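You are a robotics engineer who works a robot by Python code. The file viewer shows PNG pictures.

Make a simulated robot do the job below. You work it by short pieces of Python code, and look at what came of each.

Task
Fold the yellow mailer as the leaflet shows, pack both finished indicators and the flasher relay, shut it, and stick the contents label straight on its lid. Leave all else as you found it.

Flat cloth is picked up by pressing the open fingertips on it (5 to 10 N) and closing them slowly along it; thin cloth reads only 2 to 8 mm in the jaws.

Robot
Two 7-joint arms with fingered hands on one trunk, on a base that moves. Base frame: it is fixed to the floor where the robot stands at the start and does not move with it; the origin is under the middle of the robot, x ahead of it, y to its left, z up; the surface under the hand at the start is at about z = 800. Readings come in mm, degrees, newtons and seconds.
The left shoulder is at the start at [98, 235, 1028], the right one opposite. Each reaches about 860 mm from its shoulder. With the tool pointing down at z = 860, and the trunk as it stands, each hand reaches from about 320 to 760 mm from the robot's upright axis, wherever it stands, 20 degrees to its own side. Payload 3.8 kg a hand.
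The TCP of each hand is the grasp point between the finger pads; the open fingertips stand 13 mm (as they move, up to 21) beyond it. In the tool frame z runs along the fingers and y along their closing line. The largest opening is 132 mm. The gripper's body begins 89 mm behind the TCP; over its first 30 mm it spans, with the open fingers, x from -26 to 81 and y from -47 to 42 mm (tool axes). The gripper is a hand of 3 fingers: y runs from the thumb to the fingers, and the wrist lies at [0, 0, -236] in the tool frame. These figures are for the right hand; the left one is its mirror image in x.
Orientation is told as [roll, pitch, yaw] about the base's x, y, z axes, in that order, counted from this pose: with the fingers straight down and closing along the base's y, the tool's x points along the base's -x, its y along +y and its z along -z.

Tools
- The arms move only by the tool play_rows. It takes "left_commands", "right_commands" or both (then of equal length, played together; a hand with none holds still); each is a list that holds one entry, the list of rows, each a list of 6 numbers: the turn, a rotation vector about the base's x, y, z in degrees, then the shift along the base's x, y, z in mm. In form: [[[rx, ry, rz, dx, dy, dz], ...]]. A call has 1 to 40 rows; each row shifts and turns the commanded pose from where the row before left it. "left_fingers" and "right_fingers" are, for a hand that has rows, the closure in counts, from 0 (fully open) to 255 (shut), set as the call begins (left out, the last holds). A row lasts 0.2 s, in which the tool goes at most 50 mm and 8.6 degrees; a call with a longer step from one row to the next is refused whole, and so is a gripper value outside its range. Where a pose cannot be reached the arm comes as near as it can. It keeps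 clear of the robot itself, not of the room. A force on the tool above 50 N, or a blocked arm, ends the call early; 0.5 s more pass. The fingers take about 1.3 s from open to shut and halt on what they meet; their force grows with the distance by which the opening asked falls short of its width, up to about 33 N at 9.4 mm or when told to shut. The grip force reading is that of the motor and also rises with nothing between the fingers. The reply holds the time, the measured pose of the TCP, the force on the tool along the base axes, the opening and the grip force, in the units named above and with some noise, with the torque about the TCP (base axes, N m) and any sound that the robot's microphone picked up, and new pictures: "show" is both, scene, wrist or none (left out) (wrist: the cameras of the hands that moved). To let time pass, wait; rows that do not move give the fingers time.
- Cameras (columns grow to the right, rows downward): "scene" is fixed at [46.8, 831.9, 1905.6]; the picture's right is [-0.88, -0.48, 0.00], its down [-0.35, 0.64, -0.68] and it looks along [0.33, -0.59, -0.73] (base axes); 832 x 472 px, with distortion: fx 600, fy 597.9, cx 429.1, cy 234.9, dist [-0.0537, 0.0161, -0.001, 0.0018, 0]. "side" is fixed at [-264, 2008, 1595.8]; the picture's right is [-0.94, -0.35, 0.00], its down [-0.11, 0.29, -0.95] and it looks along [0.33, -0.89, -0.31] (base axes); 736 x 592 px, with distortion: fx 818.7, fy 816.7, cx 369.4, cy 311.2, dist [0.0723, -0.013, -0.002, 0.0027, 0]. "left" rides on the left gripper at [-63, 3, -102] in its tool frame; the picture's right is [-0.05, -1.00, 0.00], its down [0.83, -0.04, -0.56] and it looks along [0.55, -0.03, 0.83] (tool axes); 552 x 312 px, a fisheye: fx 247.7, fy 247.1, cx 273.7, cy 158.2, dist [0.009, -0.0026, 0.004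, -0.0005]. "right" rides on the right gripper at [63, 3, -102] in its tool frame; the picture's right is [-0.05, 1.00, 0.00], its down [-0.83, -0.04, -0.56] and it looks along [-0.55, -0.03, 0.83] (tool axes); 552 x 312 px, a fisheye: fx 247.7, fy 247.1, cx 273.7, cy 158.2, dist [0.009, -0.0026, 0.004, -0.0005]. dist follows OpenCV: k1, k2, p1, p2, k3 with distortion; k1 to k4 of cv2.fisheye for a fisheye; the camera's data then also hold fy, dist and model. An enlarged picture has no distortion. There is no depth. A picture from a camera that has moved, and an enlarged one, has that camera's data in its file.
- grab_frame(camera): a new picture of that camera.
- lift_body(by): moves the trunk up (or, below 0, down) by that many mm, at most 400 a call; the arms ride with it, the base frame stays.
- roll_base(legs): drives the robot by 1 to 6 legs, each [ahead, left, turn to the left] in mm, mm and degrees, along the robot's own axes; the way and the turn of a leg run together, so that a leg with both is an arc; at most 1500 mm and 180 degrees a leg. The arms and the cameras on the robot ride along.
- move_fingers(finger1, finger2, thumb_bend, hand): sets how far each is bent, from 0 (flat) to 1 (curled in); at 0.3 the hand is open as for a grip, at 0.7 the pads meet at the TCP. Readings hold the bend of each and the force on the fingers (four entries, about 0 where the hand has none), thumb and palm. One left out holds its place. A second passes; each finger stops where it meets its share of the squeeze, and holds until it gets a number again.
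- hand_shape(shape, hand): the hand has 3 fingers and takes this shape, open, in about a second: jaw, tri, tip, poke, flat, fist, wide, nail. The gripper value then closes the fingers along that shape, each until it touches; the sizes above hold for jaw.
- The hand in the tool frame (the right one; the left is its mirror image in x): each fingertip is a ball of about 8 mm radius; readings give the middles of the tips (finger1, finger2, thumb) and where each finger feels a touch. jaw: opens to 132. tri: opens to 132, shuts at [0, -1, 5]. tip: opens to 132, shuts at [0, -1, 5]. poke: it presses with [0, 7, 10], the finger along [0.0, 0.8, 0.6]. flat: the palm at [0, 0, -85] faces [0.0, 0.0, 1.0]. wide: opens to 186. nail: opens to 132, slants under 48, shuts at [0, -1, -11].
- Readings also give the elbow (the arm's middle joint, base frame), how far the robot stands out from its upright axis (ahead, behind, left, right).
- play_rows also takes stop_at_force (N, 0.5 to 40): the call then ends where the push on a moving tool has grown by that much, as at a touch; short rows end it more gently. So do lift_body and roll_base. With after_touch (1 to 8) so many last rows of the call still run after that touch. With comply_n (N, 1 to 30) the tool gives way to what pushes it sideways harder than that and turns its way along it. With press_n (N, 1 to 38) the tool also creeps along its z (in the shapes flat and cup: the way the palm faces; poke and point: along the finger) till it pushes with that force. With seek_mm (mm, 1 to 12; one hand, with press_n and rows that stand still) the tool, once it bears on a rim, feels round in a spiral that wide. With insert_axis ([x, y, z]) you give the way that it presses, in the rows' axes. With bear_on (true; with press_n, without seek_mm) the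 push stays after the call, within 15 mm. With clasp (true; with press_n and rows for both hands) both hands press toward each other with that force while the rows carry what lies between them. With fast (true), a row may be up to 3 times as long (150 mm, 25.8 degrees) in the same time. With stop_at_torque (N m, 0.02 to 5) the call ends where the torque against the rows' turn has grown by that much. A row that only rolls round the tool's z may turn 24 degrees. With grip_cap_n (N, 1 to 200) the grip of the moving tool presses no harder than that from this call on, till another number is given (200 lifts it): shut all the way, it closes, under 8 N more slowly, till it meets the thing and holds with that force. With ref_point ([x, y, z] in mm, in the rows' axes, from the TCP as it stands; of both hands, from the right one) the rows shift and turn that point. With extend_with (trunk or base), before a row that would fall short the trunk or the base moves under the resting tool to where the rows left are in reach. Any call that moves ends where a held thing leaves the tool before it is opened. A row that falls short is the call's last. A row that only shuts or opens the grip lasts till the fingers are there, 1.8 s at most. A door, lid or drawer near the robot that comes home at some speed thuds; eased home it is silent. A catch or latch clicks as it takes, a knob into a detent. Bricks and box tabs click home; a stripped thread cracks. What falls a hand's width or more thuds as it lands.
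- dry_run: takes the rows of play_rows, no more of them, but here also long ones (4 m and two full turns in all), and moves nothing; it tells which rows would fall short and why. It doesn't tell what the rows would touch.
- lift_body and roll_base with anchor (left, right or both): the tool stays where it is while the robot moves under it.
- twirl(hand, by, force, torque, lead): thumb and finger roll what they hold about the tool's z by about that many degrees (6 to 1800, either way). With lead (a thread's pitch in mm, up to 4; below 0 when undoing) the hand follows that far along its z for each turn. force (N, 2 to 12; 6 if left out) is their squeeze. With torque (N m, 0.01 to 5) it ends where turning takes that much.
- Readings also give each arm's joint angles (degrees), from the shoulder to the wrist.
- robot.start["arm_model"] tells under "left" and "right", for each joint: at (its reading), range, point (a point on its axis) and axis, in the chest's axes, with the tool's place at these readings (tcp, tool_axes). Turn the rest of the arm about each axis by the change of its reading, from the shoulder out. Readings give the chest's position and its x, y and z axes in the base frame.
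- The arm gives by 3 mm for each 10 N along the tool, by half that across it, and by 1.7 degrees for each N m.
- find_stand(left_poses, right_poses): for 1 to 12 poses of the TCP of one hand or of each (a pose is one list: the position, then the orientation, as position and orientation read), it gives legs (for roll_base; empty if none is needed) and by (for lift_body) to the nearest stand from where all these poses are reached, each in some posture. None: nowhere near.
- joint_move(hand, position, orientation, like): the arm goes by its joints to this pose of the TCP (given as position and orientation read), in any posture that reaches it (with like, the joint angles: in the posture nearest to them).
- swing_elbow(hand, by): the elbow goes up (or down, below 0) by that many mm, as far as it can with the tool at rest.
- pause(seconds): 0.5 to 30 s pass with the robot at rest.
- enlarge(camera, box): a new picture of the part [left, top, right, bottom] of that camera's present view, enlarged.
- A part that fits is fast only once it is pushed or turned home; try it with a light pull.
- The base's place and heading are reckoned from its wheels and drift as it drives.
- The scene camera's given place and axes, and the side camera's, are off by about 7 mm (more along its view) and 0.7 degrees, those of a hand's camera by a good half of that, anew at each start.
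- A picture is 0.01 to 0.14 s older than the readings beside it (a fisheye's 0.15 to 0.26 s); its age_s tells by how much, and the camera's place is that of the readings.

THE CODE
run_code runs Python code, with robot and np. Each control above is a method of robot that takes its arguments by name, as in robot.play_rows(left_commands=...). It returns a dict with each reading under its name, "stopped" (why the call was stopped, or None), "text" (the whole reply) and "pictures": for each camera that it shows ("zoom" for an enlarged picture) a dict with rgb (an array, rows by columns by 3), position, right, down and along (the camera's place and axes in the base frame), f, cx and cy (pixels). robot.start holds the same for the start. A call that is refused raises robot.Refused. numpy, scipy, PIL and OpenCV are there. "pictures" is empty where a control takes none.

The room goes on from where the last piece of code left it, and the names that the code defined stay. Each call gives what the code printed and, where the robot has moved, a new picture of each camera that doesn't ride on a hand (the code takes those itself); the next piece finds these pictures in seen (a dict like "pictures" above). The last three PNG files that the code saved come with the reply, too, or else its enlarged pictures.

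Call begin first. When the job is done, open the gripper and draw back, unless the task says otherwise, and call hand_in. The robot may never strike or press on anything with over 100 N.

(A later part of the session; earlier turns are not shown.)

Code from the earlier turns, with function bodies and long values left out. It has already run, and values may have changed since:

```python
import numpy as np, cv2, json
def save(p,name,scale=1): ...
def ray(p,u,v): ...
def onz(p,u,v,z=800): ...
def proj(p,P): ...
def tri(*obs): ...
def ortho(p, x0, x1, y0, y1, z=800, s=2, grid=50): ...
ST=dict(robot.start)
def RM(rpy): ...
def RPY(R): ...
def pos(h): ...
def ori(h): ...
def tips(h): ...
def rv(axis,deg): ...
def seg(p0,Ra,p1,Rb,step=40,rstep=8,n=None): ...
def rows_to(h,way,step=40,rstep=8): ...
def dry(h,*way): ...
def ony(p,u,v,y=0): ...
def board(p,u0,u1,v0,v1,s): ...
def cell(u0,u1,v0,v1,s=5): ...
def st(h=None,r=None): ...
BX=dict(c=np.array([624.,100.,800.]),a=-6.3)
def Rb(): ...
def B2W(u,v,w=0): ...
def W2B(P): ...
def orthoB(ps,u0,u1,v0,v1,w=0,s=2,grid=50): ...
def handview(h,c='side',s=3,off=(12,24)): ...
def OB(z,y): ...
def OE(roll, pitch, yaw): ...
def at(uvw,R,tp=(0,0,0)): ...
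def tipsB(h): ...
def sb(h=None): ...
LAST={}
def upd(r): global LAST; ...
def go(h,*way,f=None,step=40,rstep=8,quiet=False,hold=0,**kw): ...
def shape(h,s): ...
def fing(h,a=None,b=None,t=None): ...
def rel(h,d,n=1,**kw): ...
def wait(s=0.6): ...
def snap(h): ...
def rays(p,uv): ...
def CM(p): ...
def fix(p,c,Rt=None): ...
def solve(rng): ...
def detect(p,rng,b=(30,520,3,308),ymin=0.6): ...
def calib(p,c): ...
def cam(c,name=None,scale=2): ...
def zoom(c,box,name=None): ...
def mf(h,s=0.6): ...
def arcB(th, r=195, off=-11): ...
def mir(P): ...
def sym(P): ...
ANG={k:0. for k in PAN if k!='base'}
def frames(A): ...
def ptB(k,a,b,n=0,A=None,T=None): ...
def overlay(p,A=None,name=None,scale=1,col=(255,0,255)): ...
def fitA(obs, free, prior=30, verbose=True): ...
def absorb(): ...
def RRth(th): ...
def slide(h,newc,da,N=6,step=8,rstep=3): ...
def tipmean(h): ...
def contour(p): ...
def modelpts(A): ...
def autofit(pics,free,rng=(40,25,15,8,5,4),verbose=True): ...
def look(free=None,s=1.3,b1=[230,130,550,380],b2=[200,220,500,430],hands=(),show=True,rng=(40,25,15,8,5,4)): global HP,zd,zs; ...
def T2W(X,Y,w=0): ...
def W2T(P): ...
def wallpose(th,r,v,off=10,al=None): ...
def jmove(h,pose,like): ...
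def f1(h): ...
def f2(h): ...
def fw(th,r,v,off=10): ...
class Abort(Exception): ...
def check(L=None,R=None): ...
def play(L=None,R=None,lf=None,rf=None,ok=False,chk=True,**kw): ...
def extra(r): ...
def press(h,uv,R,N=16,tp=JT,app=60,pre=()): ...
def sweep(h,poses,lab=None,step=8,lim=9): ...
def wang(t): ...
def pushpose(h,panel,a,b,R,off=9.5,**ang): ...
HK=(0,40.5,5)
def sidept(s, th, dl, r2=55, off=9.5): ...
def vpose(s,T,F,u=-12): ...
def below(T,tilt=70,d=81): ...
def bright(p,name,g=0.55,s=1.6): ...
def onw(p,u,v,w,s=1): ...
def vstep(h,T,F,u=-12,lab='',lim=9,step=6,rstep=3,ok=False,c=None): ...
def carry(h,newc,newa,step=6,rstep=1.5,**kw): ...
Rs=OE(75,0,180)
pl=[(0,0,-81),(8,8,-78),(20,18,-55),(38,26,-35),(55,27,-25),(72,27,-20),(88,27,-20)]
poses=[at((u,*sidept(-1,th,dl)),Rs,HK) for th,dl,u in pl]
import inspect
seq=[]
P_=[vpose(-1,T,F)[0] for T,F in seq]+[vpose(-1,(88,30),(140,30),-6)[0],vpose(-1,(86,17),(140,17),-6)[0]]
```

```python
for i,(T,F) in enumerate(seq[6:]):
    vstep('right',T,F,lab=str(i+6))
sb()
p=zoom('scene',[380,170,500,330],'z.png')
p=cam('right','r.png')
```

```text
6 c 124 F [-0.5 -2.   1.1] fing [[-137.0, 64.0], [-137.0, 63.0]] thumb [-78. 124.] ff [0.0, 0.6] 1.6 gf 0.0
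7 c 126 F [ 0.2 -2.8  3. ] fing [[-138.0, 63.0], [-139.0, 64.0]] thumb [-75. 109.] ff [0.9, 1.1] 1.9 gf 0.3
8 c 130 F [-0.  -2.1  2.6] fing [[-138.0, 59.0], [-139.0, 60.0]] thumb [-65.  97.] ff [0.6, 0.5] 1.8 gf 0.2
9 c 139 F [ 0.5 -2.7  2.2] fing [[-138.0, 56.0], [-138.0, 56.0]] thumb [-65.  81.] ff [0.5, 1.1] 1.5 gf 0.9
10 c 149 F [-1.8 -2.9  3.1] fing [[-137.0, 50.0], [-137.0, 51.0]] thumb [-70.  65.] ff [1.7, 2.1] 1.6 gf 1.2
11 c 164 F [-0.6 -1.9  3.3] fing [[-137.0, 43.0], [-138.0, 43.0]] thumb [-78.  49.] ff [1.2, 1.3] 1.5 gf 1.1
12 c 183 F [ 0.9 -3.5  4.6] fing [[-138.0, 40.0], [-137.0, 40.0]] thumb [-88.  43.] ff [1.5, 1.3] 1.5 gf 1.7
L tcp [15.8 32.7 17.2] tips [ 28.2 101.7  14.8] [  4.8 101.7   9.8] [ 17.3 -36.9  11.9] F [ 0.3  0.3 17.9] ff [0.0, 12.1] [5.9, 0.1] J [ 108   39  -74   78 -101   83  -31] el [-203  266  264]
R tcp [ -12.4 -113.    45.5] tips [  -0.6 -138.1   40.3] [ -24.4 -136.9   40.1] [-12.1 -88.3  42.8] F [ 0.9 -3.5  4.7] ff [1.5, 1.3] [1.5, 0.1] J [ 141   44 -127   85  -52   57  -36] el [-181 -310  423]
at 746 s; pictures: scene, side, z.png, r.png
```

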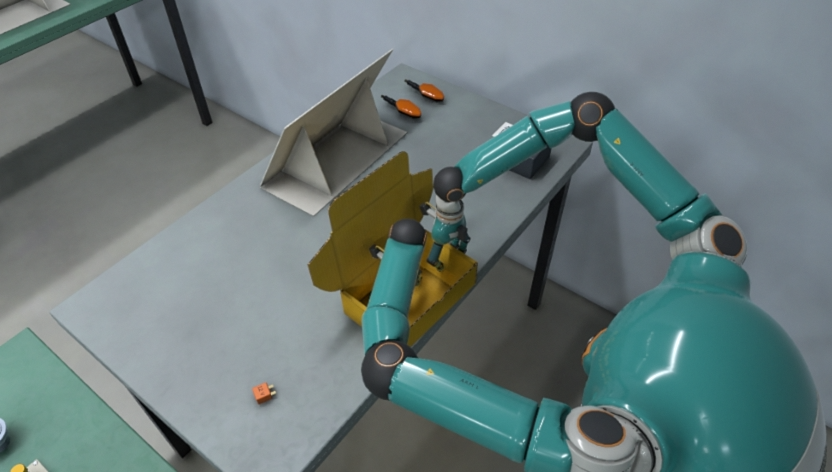

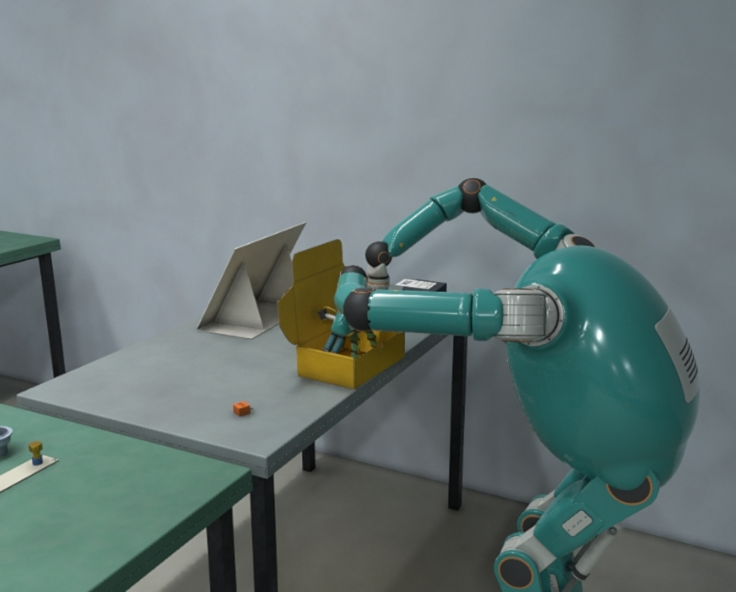

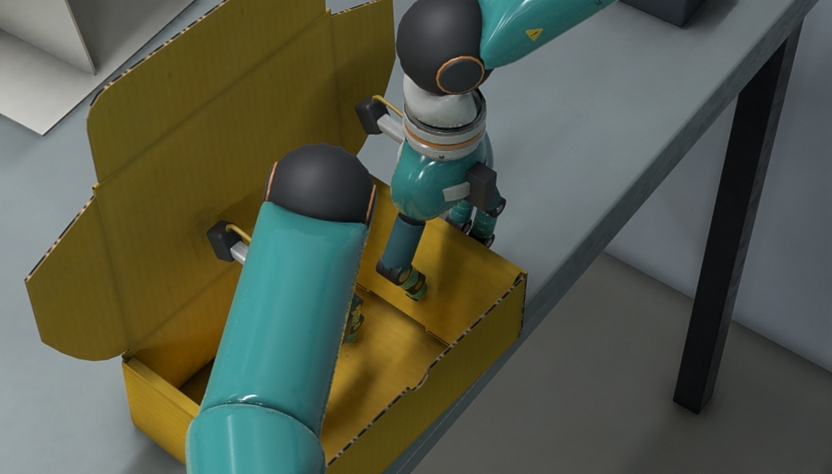

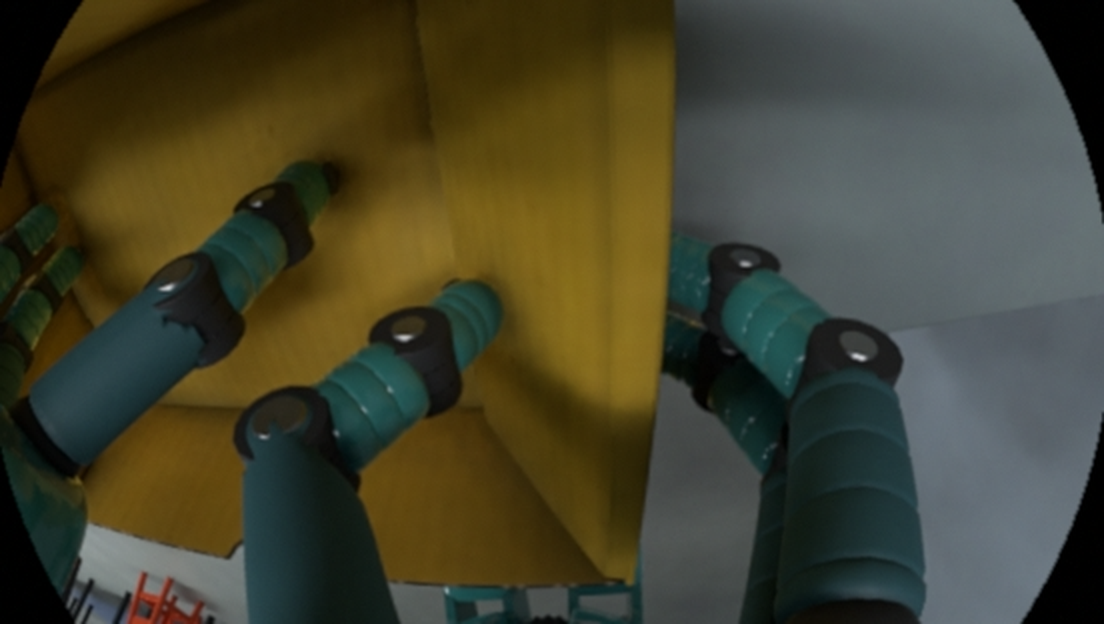

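```python
h='right'
vstep(h,(88,30),(140,30),u=-6,lim=15,lab='a')
vstep(h,(86,17),(140,17),u=-6,lim=15,lab='b')
for tv in (94,99,104,109):
    r=vstep(h,(tv,17),(139,17),u=-6,lim=20,step=3,lab=str(tv))
sb()
p=cam('right','r.png'); p=zoom('scene',[380,170,500,330],'z.png')
```

```text
a c 187 F [-0.5  1.8  1.9] fing [[-138.0, 28.0], [-139.0, 27.0]] thumb [-88.  29.] ff [0.1, 0.0] 1.9 gf 0.1
b c 184 F [0.3 1.  1.3] fing [[-141.0, 17.0], [-142.0, 18.0]] thumb [-90.  17.] ff [0.1, 0.0] 1.5 gf 0.0
94 c 201 F [-1.6 -0.3  0.4] fing [[-138.0, 16.0], [-139.0, 16.0]] thumb [-95.  17.] ff [1.9, 1.3] 2.7 gf 2.8
99 c 210 F [ 2.2  3.1 -1.4] fing [[-138.0, 18.0], [-139.0, 18.0]] thumb [-97.  19.] ff [4.0, 3.3] 9.8 gf 9.4
104 c 220 F [ 0.2 -0.6 -0. ] fing [[-137.0, 19.0], [-137.0, 20.0]] thumb [-105.   20.] ff [0.6, 0.2] 0.1 gf 0.7
   >> stopped in row 1 (right hand): the held thing left the tool; the commanded pose is now the measured one
L tcp [15.8 32.6 17. ] tips [ 28.3 101.6  14.6] [  4.8 102.   11.9] [ 17.4 -37.7  11.5] F [-0.   1.7 18.4] ff [0.0, 11.1] [6.7, 0.1] J [ 108   39  -74   78 -101   83  -31] el [-202  270  265]
R tcp [  -3.9 -121.4   24.1] tips [   8.1 -136.    19.5] [ -16.5 -136.1   19.9] [  -3.4 -108.7   21.6] F [ 0.1 -1.2  0.2] ff [3.5, 3.1] [5.2, 0.0] J [ 139   44 -127   84  -54   56  -37] el [-177 -310  410]
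Traceback (most recent call last):
  File "code80", line 5, in <module>
    r=vstep(h,(tv,17),(139,17),u=-6,lim=20,step=3,lab=str(tv))
  File "code71", line 4, in vstep
    r=go(h,p_,f=c,step=step,rstep=rstep,quiet=True,stop_at_force=lim,ok=ok); Fm=mf(h,0.5); t=tipsB(h)
  File "code18", line 30, in go
    r=play(L=rows,lf=f,**kw) if h=='left' else play(R=rows,rf=f,**kw)
                                               ~~~~^^^^^^^^^^^^^^^^^^
  File "code55", line 34, in play
    sb(); raise Abort(r['stopped'])
          ^^^^^^^^^^^^^^^^^^^^^^^^^
Abort: stopped in row 1 (right hand): the held thing left the tool; the commanded pose is now the measured one
at 754 s; pictures: scene, side
```

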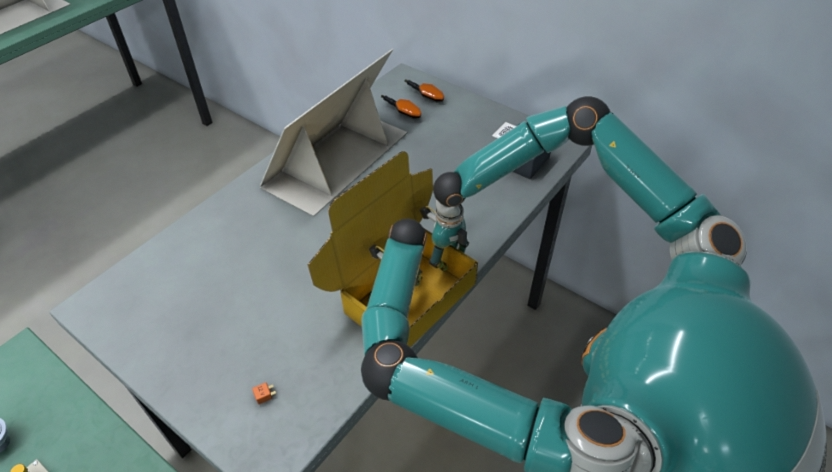

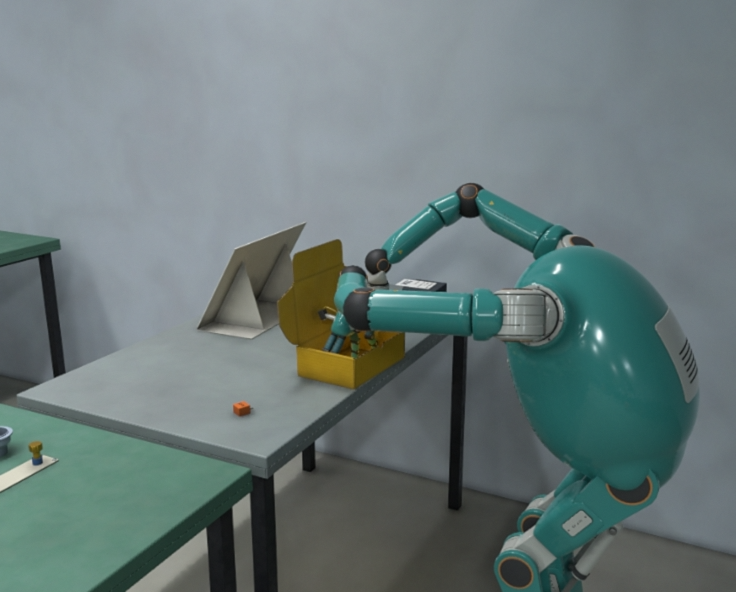

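```python
print(LAST['text'] if isinstance(LAST,dict) and 'text' in LAST else LAST)
p=cam('right','r.png'); p=zoom('scene',[410,230,490,320],'z.png')
```

```text
t: 754.1
left_position: [492.0, 155.1, 817.0]
left_orientation: [0.9, -9.5, -11.5]
left_wrist_force: [0.3, 1.7, 18.4]
left_still pressing with: 17
left_torque: [0.33, 0.13, -0.04]
left_grip_width: 121.3
left_gripper_force: 0.0
left_shape: jaw
left_bend: [0.33, 0.33, 0.33]
left_finger forces: [0.0, 11.1, 0.0, 0.0, 6.7, 0.1]
left_fingertips: [[-12.0, 68.9, 5.5], [11.6, 69.4, 4.3], [-0.5, -70.4, 4.6]]
left_touch: [-, [15.8, 75.0, 11.3], [4.7, -77.5, 11.9]]
left_joint angles: [108.1, 38.8, -74.3, 78.5, -100.9, 83.2, -30.9]
left_elbow: [326.1, 431.1, 1064.6]
right_position: [441.7, 8.2, 824.1]
right_orientation: [0.1, -0.1, 168.0]
right_wrist_force: [-0.1, -1.2, 0.2]
right_torque: [-0.04, 0.03, 0.02]
right_grip_width: 15.0
right_gripper_force: 9.6
right_shape: jaw
right_bend: [0.66, 0.66, 0.66]
right_finger forces: [3.5, 3.1, 0.1, 0.0, 5.2, 0.0]
right_fingertips: [[12.2, 14.5, 4.6], [-12.4, 14.8, 4.2], [0.5, -12.7, 2.5]]
right_touch: [[11.5, 8.6, 5.3], [-12.1, 9.5, 4.5], [-0.1, -5.8, 3.9]]
right_joint angles: [138.6, 43.7, -127.1, 84.1, -53.9, 55.9, -36.7]
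right_elbow: [234.5, -142.2, 1210.0]
right joints allow a turn about the tool's z of: [220.0, -140.0]
trunk travel left (down, up): [-377.0, 105.0]
robot x, y, heading: [-114.0, 187.3, -6.5]
stands out: [670.0, 280.0, 356.0, 362.0]
chest position: [-72.6, 180.8, 1075.7]
chest axes: [[0.8887, -0.1049, -0.4464], [0.1174, 0.9931, 0.0002], [0.4433, -0.0526, 0.8948]]
stops so far: 2, the hardest at 53 N
stopped in row 1 (right hand): the held thing left the tool; the commanded pose is now the measured one
at 754 s; pictures: r.png, z.png
```

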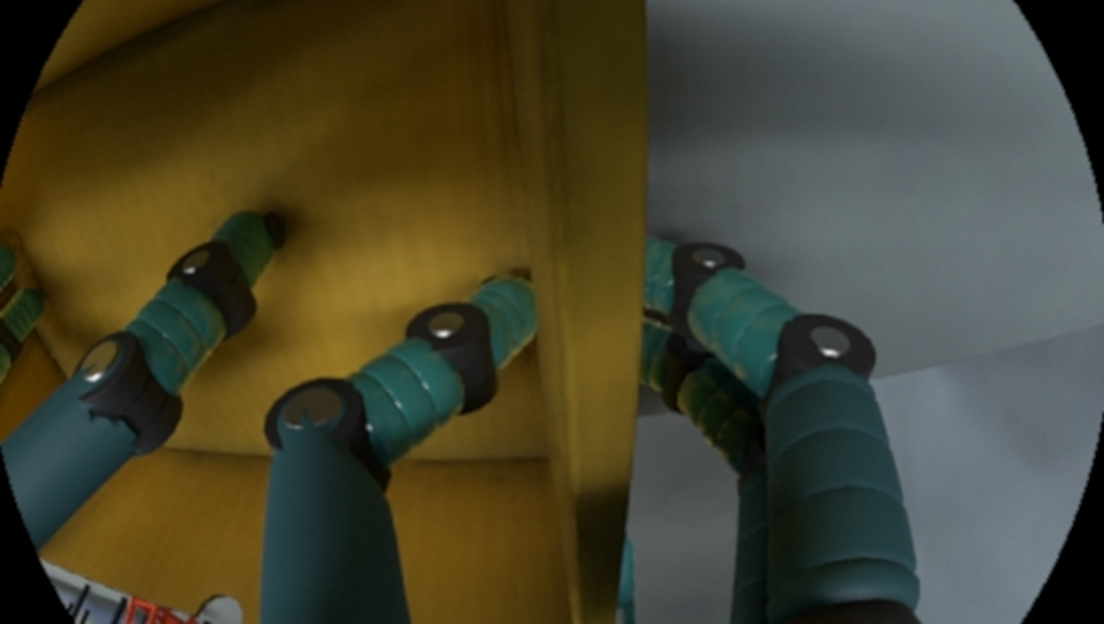

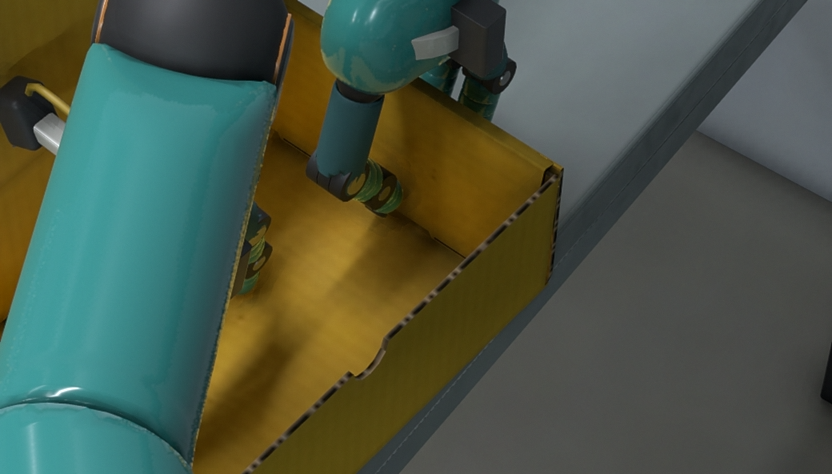

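```python
def wait(s=0.6):
    r=upd(robot.pause(seconds=s)); extra(r); return r
r=vstep(h,(111,17),(139,17),u=-6,lim=20,step=3,lab='111',ok=True)
r=vstep(h,(114,17),(139,17),u=-6,lim=20,step=3,lab='114',ok=True)
print(ST['right_grip_width'],ST['right_touch'])
rel('right',(0,0,0),5,f=170,ok=True)
wait(1.0); sb('right')
p=cam('right','r.png'); p=zoom('scene',[410,230,490,320],'z.png')
```

```text
111 c 233 F [3.  3.5 1.5] fing [[-137.0, 18.0], [-137.0, 19.0]] thumb [-110.   19.] ff [2.7, 2.1] 8.7 gf 7.7
114 c 239 F [2.7 4.6 1.4] fing [[-138.0, 17.0], [-138.0, 18.0]] thumb [-115.   17.] ff [3.5, 3.5] 11.2 gf 11.9
11.4 [[11.0, 3.7, 3.0], [-12.7, 4.0, 2.5], [-0.7, -5.3, 2.4]]
   >> heard: click, click
R tcp [  -5.6 -127.7   20.5] tips [   5.6 -156.7   15.8] [ -17.6 -158.1   15.9] [ -4.8 -97.3  15.8] F [-0.1  0.3  0.2] ff [0.0, 0.0] [0.1, 0.1] J [ 138   44 -127   84  -54   56  -37] el [-176 -313  410]
R tcp [  -5.6 -127.5   20.6] tips [   5.7 -156.5   15.9] [ -17.5 -157.9   16. ] [ -4.7 -97.1  15.9] F [-0.1  0.   0.4] ff [0.1, 0.0] [0.0, 0.0] J [ 138   44 -127   84  -54   56  -37] el [-176 -313  410]
at 762 s; pictures: scene, side, r.png, z.png
```

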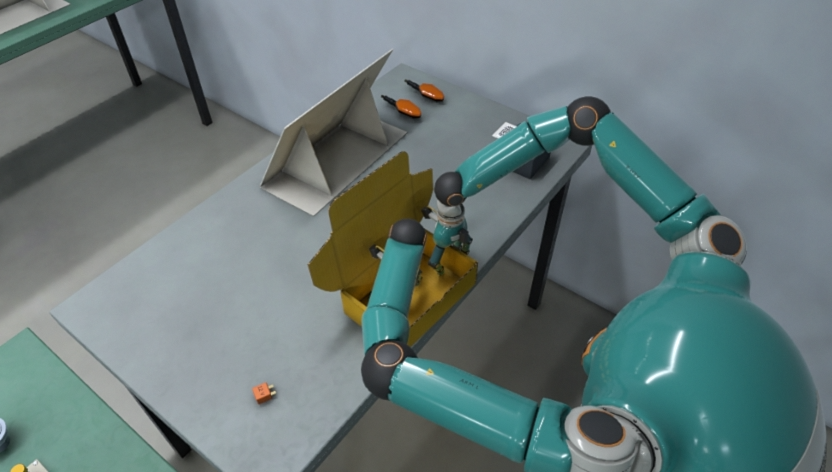

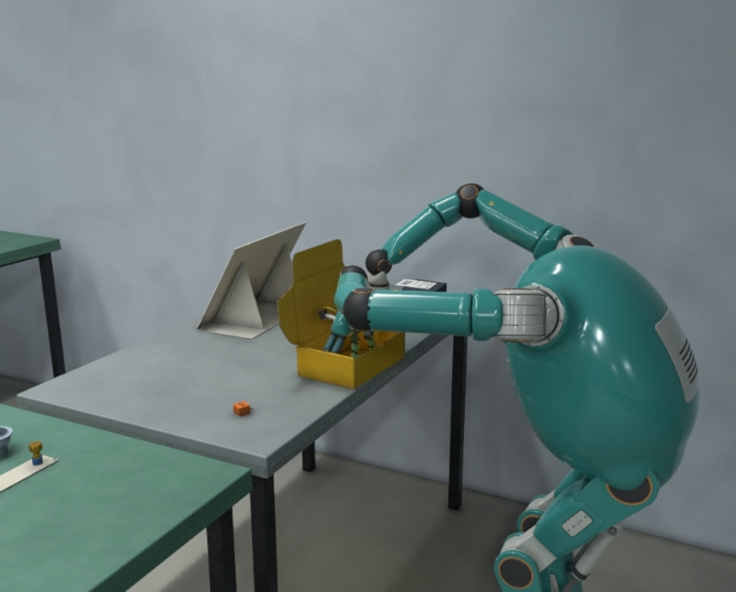

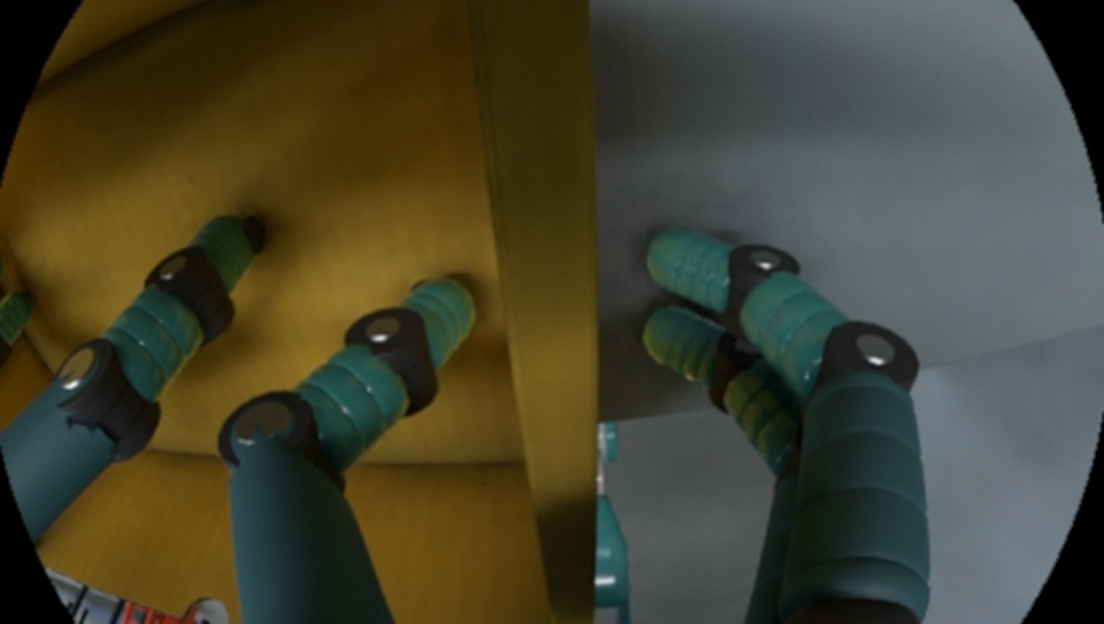

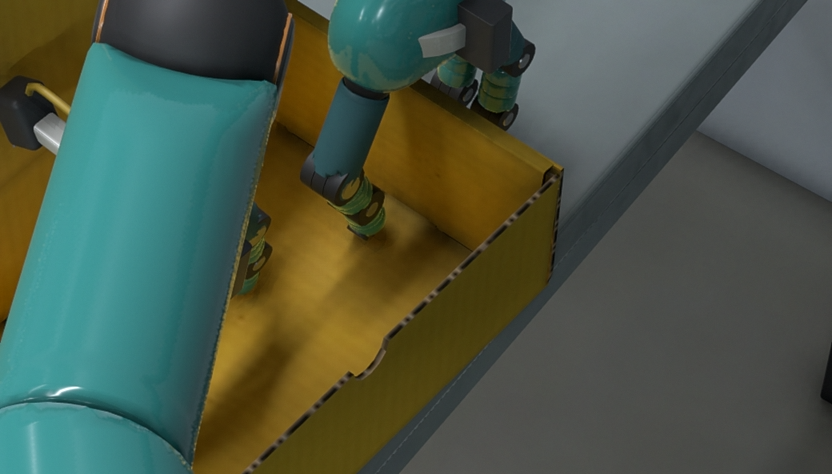

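```python
rel('right',(0,0,130),8)
rel('left',(0,0,15),3,ok=True)
rel('left',(-20,0,150),10)
ANG.update(oR=90,sR=90,iR=90)
wait(0.6)
pr=cam('right','r.png'); pl_=cam('left','l.png'); p=zoom('scene',[300,130,520,350],'z.png')
```

```text
R tcp [  -8.  -130.3  147.8] tips [   3.2 -159.3  143.1] [ -20.  -160.7  143.1] [  -7.2 -100.   143.1] F [ 0.1 -0.1  0.5] ff [0.0, 0.0] [0.0, 0.1] J [ 147   50 -120   82  -51   72  -39] el [-206 -337  458]
L tcp [14.7 34.1 22.1] tips [ 26.8 103.1  18.7] [ 3.7 97.1 14.1] [ 15.8 -35.4  17.8] F [-0.3 -0.3  0.5] ff [0.0, 0.1] [0.0, 0.0] J [ 108   40  -74   79 -100   83  -30] el [-206  271  264]
L tcp [ -5.4  33.3 171.3] tips [  6.6 102.4 167.8] [-17.3 102.5 163.6] [ -4.2 -36.2 167.1] F [-0.1 -0.7  0.3] ff [0.1, 0.0] [0.0, 0.1] J [122  44 -67  82 -90  98 -30] el [-210  274  338]
at 768 s; pictures: scene, side, r.png, l.png, z.png
```

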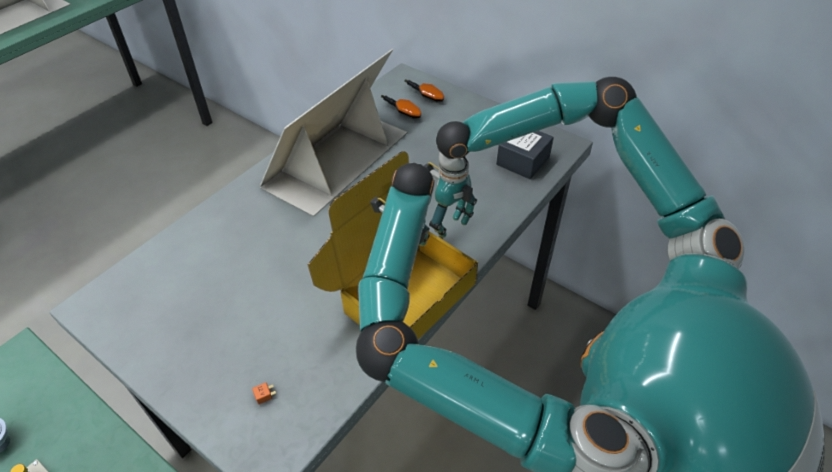

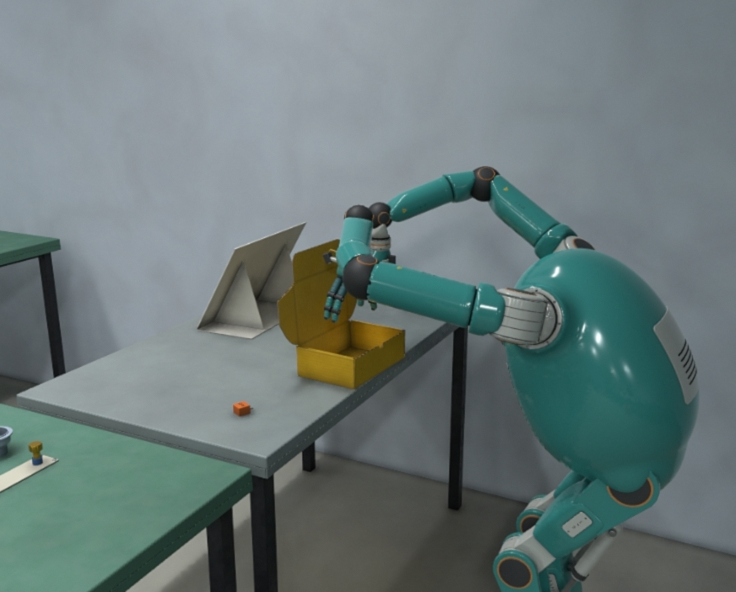

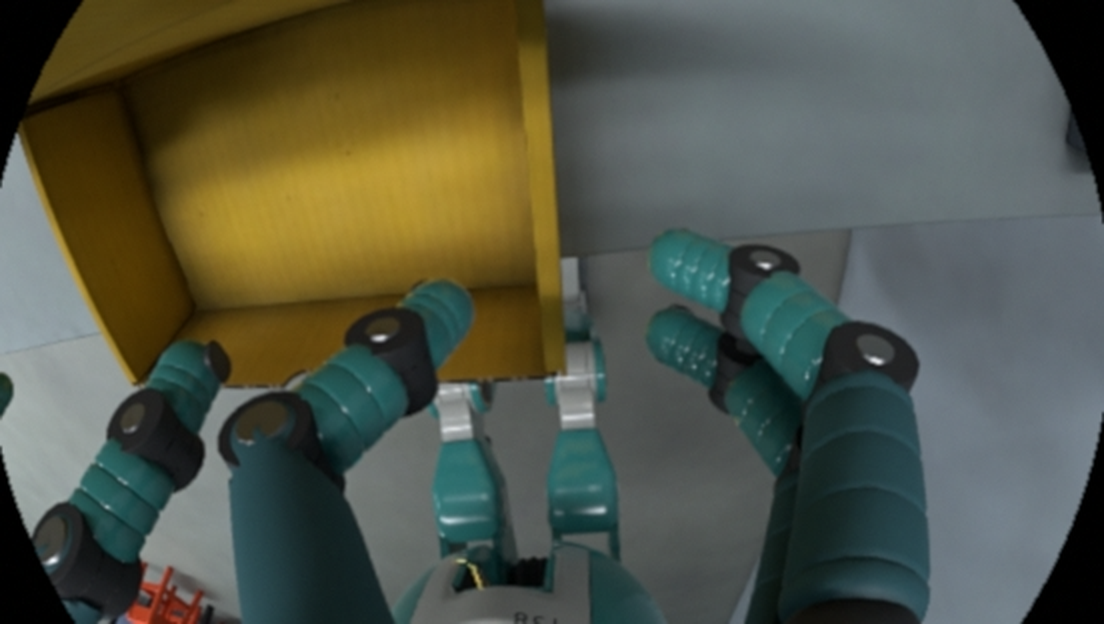

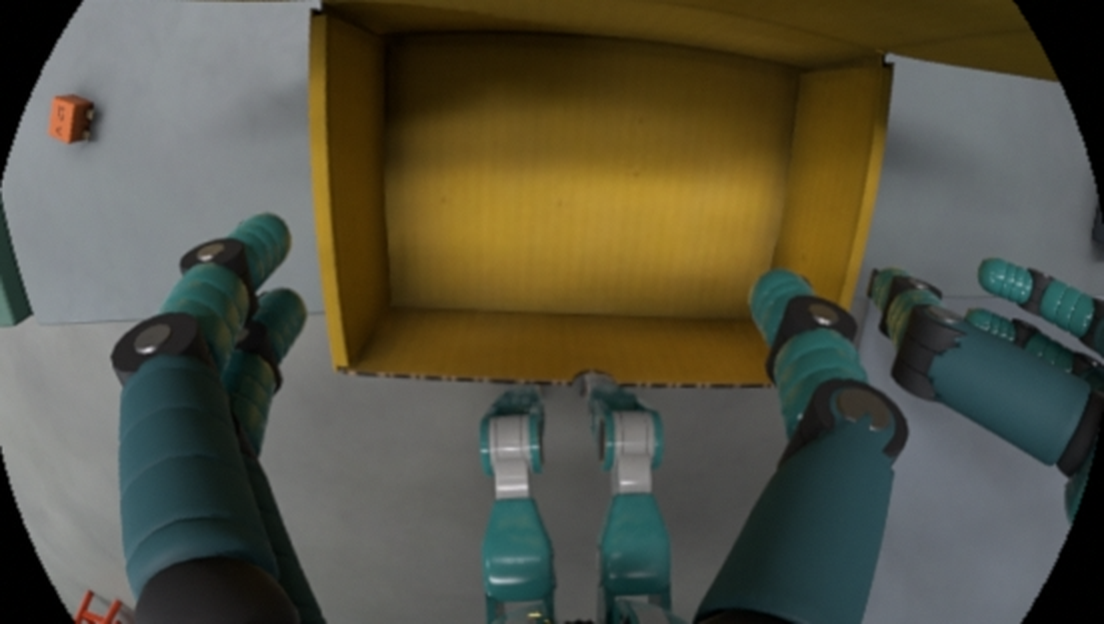

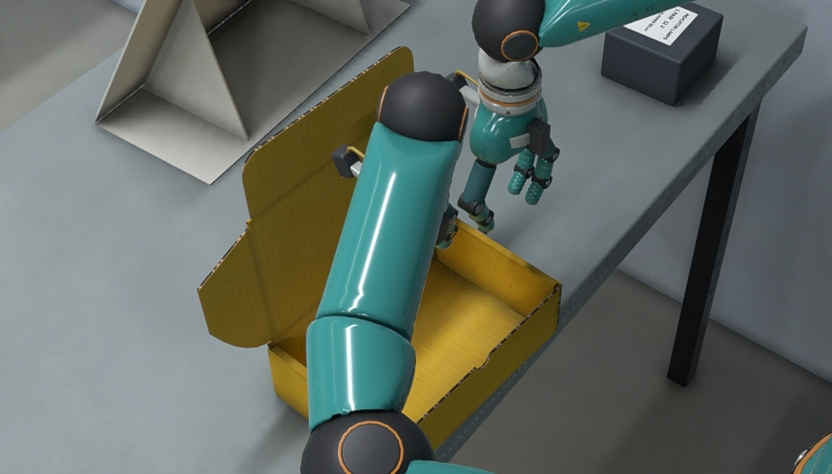

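```python
print('box in table frame',W2T(BX['c']))
Rr=OE(0,0,180)
go('right',at((-8,-124,110),Rr),at((-8,-124,45),Rr),step=15,stop_at_force=6)
rel('right',(0,0,0),1,f=255,grip_cap_n=15,ok=True); wait(0.5); sb('right'); print(ST['right_grip_width'],ST['right_gripper_force'])
Y=W2T(BX['c'])[1]
nc=T2W(122,Y); print(nc)
carry('right',nc,-6.6,stop_at_force=10)
rel('right',(0,0,0),1,f=170,ok=True)
rel('right',(0,0,110),6)
look(['du','dv','rz','lid'],b1=[270,110,520,360],b2=[250,220,450,420],hands=('left','right'))
```

```text
box in table frame [77.1  3.7  0. ]
R tcp [  -9.5 -124.2   46. ] tips [   2.1 -153.    41.3] [ -21.1 -154.7   41.2] [ -8.9 -93.8  41.4] F [-0.5  0.1 -0.5] ff [0.0, 0.1] [0.0, 0.0] J [ 140   47 -122   86  -57   61  -35] el [-182 -329  415]
R tcp [  -9.6 -123.5   46.4] tips [   2.8 -134.6   43. ] [ -21.6 -134.    41.5] [  -9.9 -113.4   43.7] F [0.  0.  0.2] ff [5.7, 6.6] [12.5, 0.1] J [ 140   47 -122   86  -57   61  -35] el [-184 -329  414]
R tcp [  -9.6 -123.5   46.4] tips [   2.8 -134.6   43. ] [ -21.6 -134.    41.5] [  -9.9 -113.4   43.7] F [-0.3  0.3 -0.3] ff [5.8, 6.8] [12.6, 0.0] J [ 140   47 -122   86  -57   61  -35] el [-184 -329  414]
7.4 14.7
[514.6 121.2 800. ]
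R tcp [  -9.7 -122.7   46.8] tips [   2.7 -133.9   43.4] [ -21.7 -133.1   41.9] [  -9.9 -112.6   44.1] F [ 0.   0.  -0.3] ff [5.5, 7.3] [12.9, 0.1] J [ 134   42 -118   68  -55   67  -49] el [-238 -288  381]
R tcp [  -9.5 -122.9   47. ] tips [   2.7 -151.6   42. ] [ -21.7 -153.3   42.1] [ -9.1 -92.2  43.3] F [0.1 0.1 0.1] ff [0.0, 0.0] [0.0, 0.1] J [ 134   42 -118   69  -55   67  -49] el [-238 -288  381]
R tcp [  -8.9 -124.8  156.1] tips [   2.9 -155.1  150.9] [ -21.1 -155.2  151.1] [ -8.4 -94.1 152.5] F [ 0.  -0.1  0.9] ff [0.0, 0.0] [0.0, 0.1] J [ 144   45 -115   64  -51   80  -52] el [-257 -290  420]
{'du': -0.4, 'dv': 0.1, 'rz': 1.1, 'lid': -3.2} n [(441, 626), (574, 595), (588, 588), (511, 511)] rms 1.54
at 782 s; pictures: scene, side, z.png, z2.png, h.png
```

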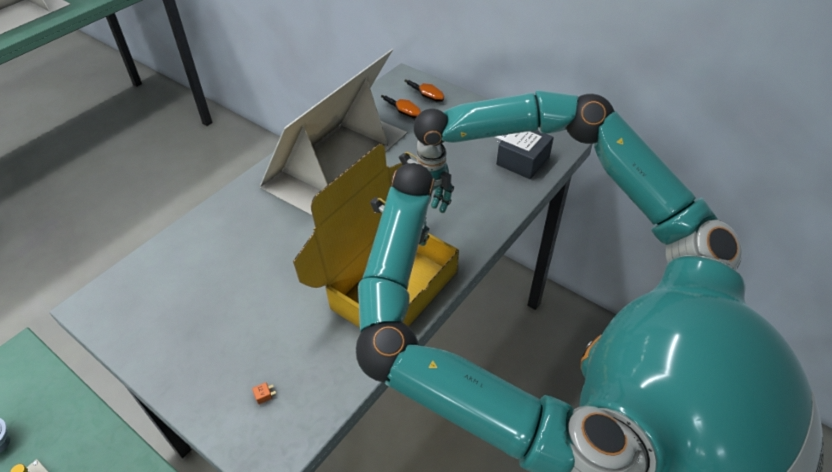

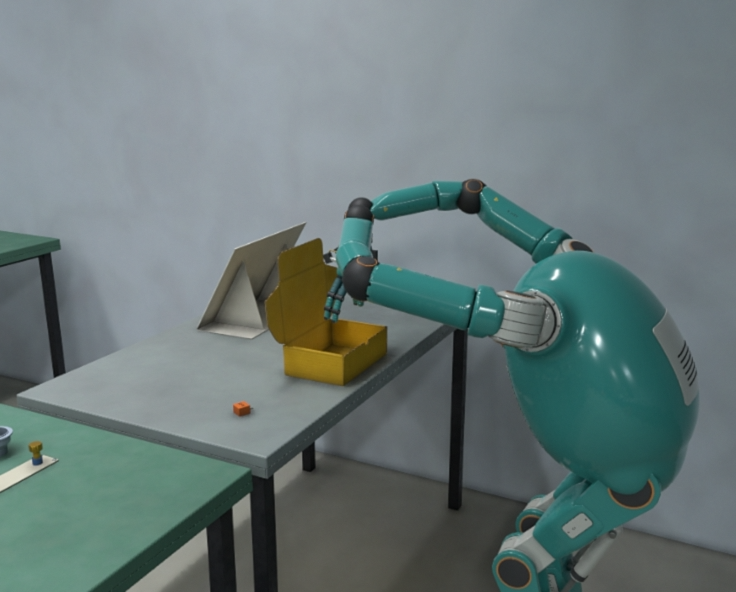

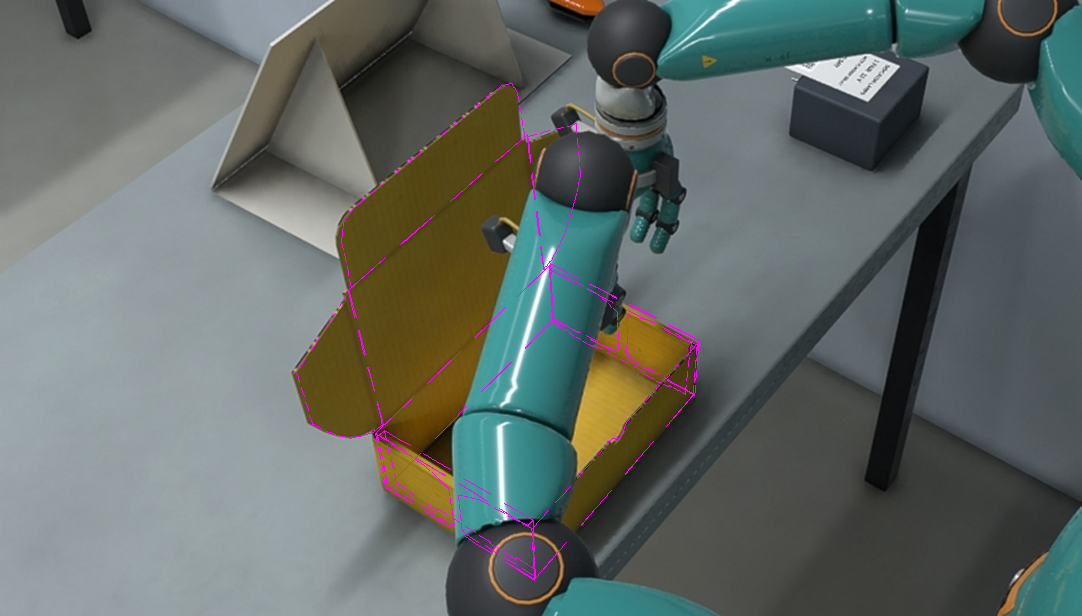

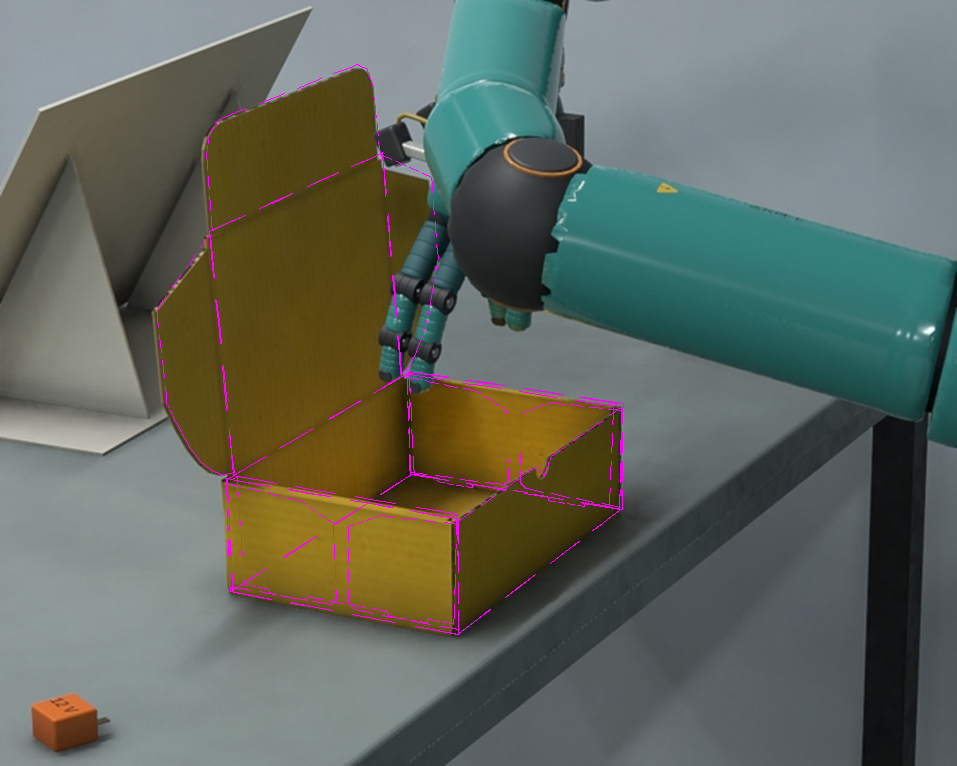

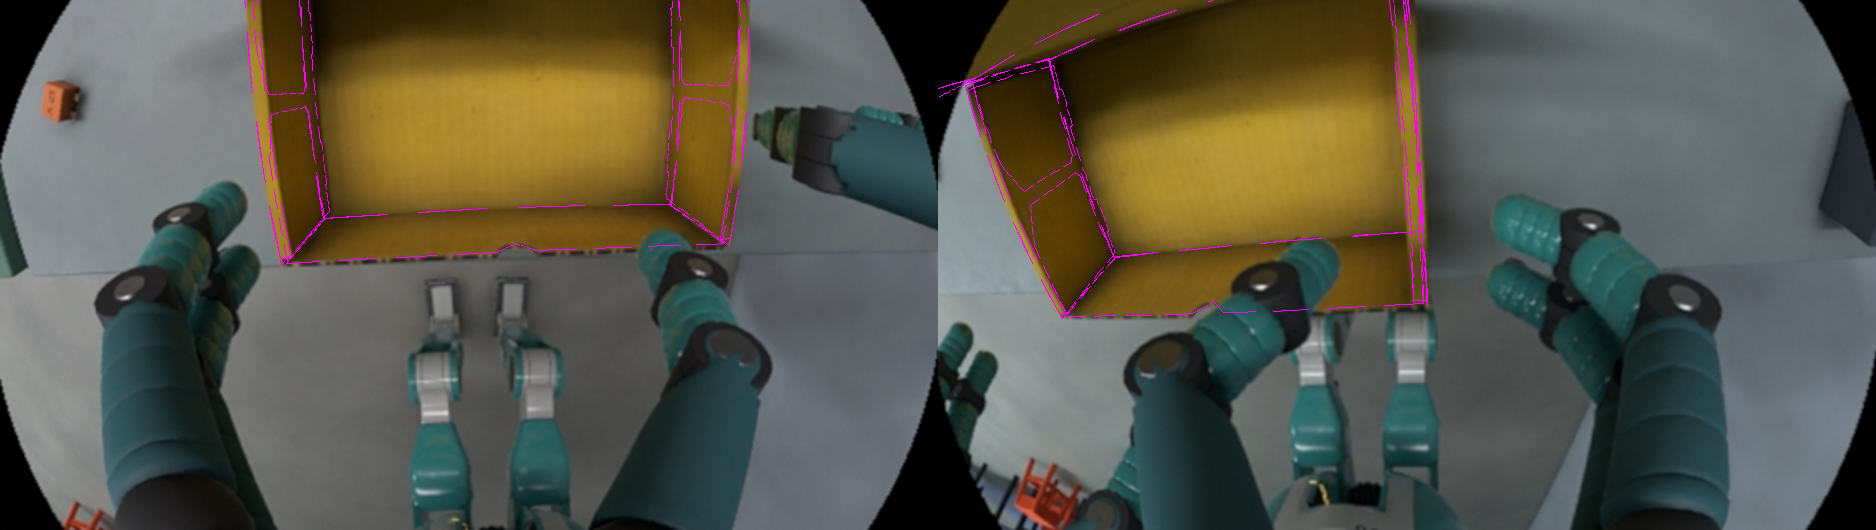

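```python
absorb(); print(BX)
L=rows_to('left',[at((-170,150,230),OE(0,0,0))],25,8); R_=rows_to('right',[at((-150,-190,230),OE(0,0,180))],25,8)
play(L=L,R=R_); sb()
z1=zoom('scene',[340,40,480,150],'z.png'); z2=zoom('side',[180,200,400,350],'z2.png'); z3=zoom('scene',[460,100,580,190],'z3.png')
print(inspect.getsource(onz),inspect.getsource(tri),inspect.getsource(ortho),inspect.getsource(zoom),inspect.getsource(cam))
print(z1['rgb'].shape,z2['rgb'].shape)
```

```text
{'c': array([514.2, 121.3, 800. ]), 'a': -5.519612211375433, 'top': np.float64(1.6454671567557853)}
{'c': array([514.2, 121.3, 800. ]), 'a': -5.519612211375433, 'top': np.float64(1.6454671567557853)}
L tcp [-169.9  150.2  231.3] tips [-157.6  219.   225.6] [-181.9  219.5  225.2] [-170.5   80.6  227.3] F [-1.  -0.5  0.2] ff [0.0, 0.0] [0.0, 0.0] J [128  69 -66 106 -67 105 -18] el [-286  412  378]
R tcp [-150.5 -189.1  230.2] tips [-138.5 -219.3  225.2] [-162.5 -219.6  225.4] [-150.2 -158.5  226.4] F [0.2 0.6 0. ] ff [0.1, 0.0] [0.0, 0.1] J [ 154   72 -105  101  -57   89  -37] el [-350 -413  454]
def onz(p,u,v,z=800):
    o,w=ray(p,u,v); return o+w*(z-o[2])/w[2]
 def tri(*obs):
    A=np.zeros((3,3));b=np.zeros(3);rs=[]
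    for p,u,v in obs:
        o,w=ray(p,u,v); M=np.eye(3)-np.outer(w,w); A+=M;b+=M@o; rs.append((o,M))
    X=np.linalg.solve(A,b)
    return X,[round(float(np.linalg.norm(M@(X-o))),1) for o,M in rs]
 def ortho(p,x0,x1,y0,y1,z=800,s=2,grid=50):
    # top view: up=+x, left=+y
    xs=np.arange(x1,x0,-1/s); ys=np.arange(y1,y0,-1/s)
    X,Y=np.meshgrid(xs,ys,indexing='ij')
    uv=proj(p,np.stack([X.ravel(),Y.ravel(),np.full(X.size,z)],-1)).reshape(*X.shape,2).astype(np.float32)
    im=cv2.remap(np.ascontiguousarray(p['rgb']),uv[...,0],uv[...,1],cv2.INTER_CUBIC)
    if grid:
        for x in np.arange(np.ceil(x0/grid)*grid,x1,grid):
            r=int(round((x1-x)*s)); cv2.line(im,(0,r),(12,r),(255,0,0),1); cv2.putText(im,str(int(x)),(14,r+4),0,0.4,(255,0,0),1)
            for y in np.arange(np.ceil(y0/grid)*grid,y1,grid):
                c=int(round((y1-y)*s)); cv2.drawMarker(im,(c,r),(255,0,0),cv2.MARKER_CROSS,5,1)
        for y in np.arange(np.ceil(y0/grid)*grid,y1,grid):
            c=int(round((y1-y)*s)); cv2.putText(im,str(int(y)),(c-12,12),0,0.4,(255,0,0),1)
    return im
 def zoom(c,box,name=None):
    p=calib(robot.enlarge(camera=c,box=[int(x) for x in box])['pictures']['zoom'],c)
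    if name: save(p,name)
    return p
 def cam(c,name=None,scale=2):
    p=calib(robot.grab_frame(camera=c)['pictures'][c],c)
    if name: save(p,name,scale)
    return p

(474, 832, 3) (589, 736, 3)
at 784 s; pictures: scene, side, z.png, z2.png, z3.png
```

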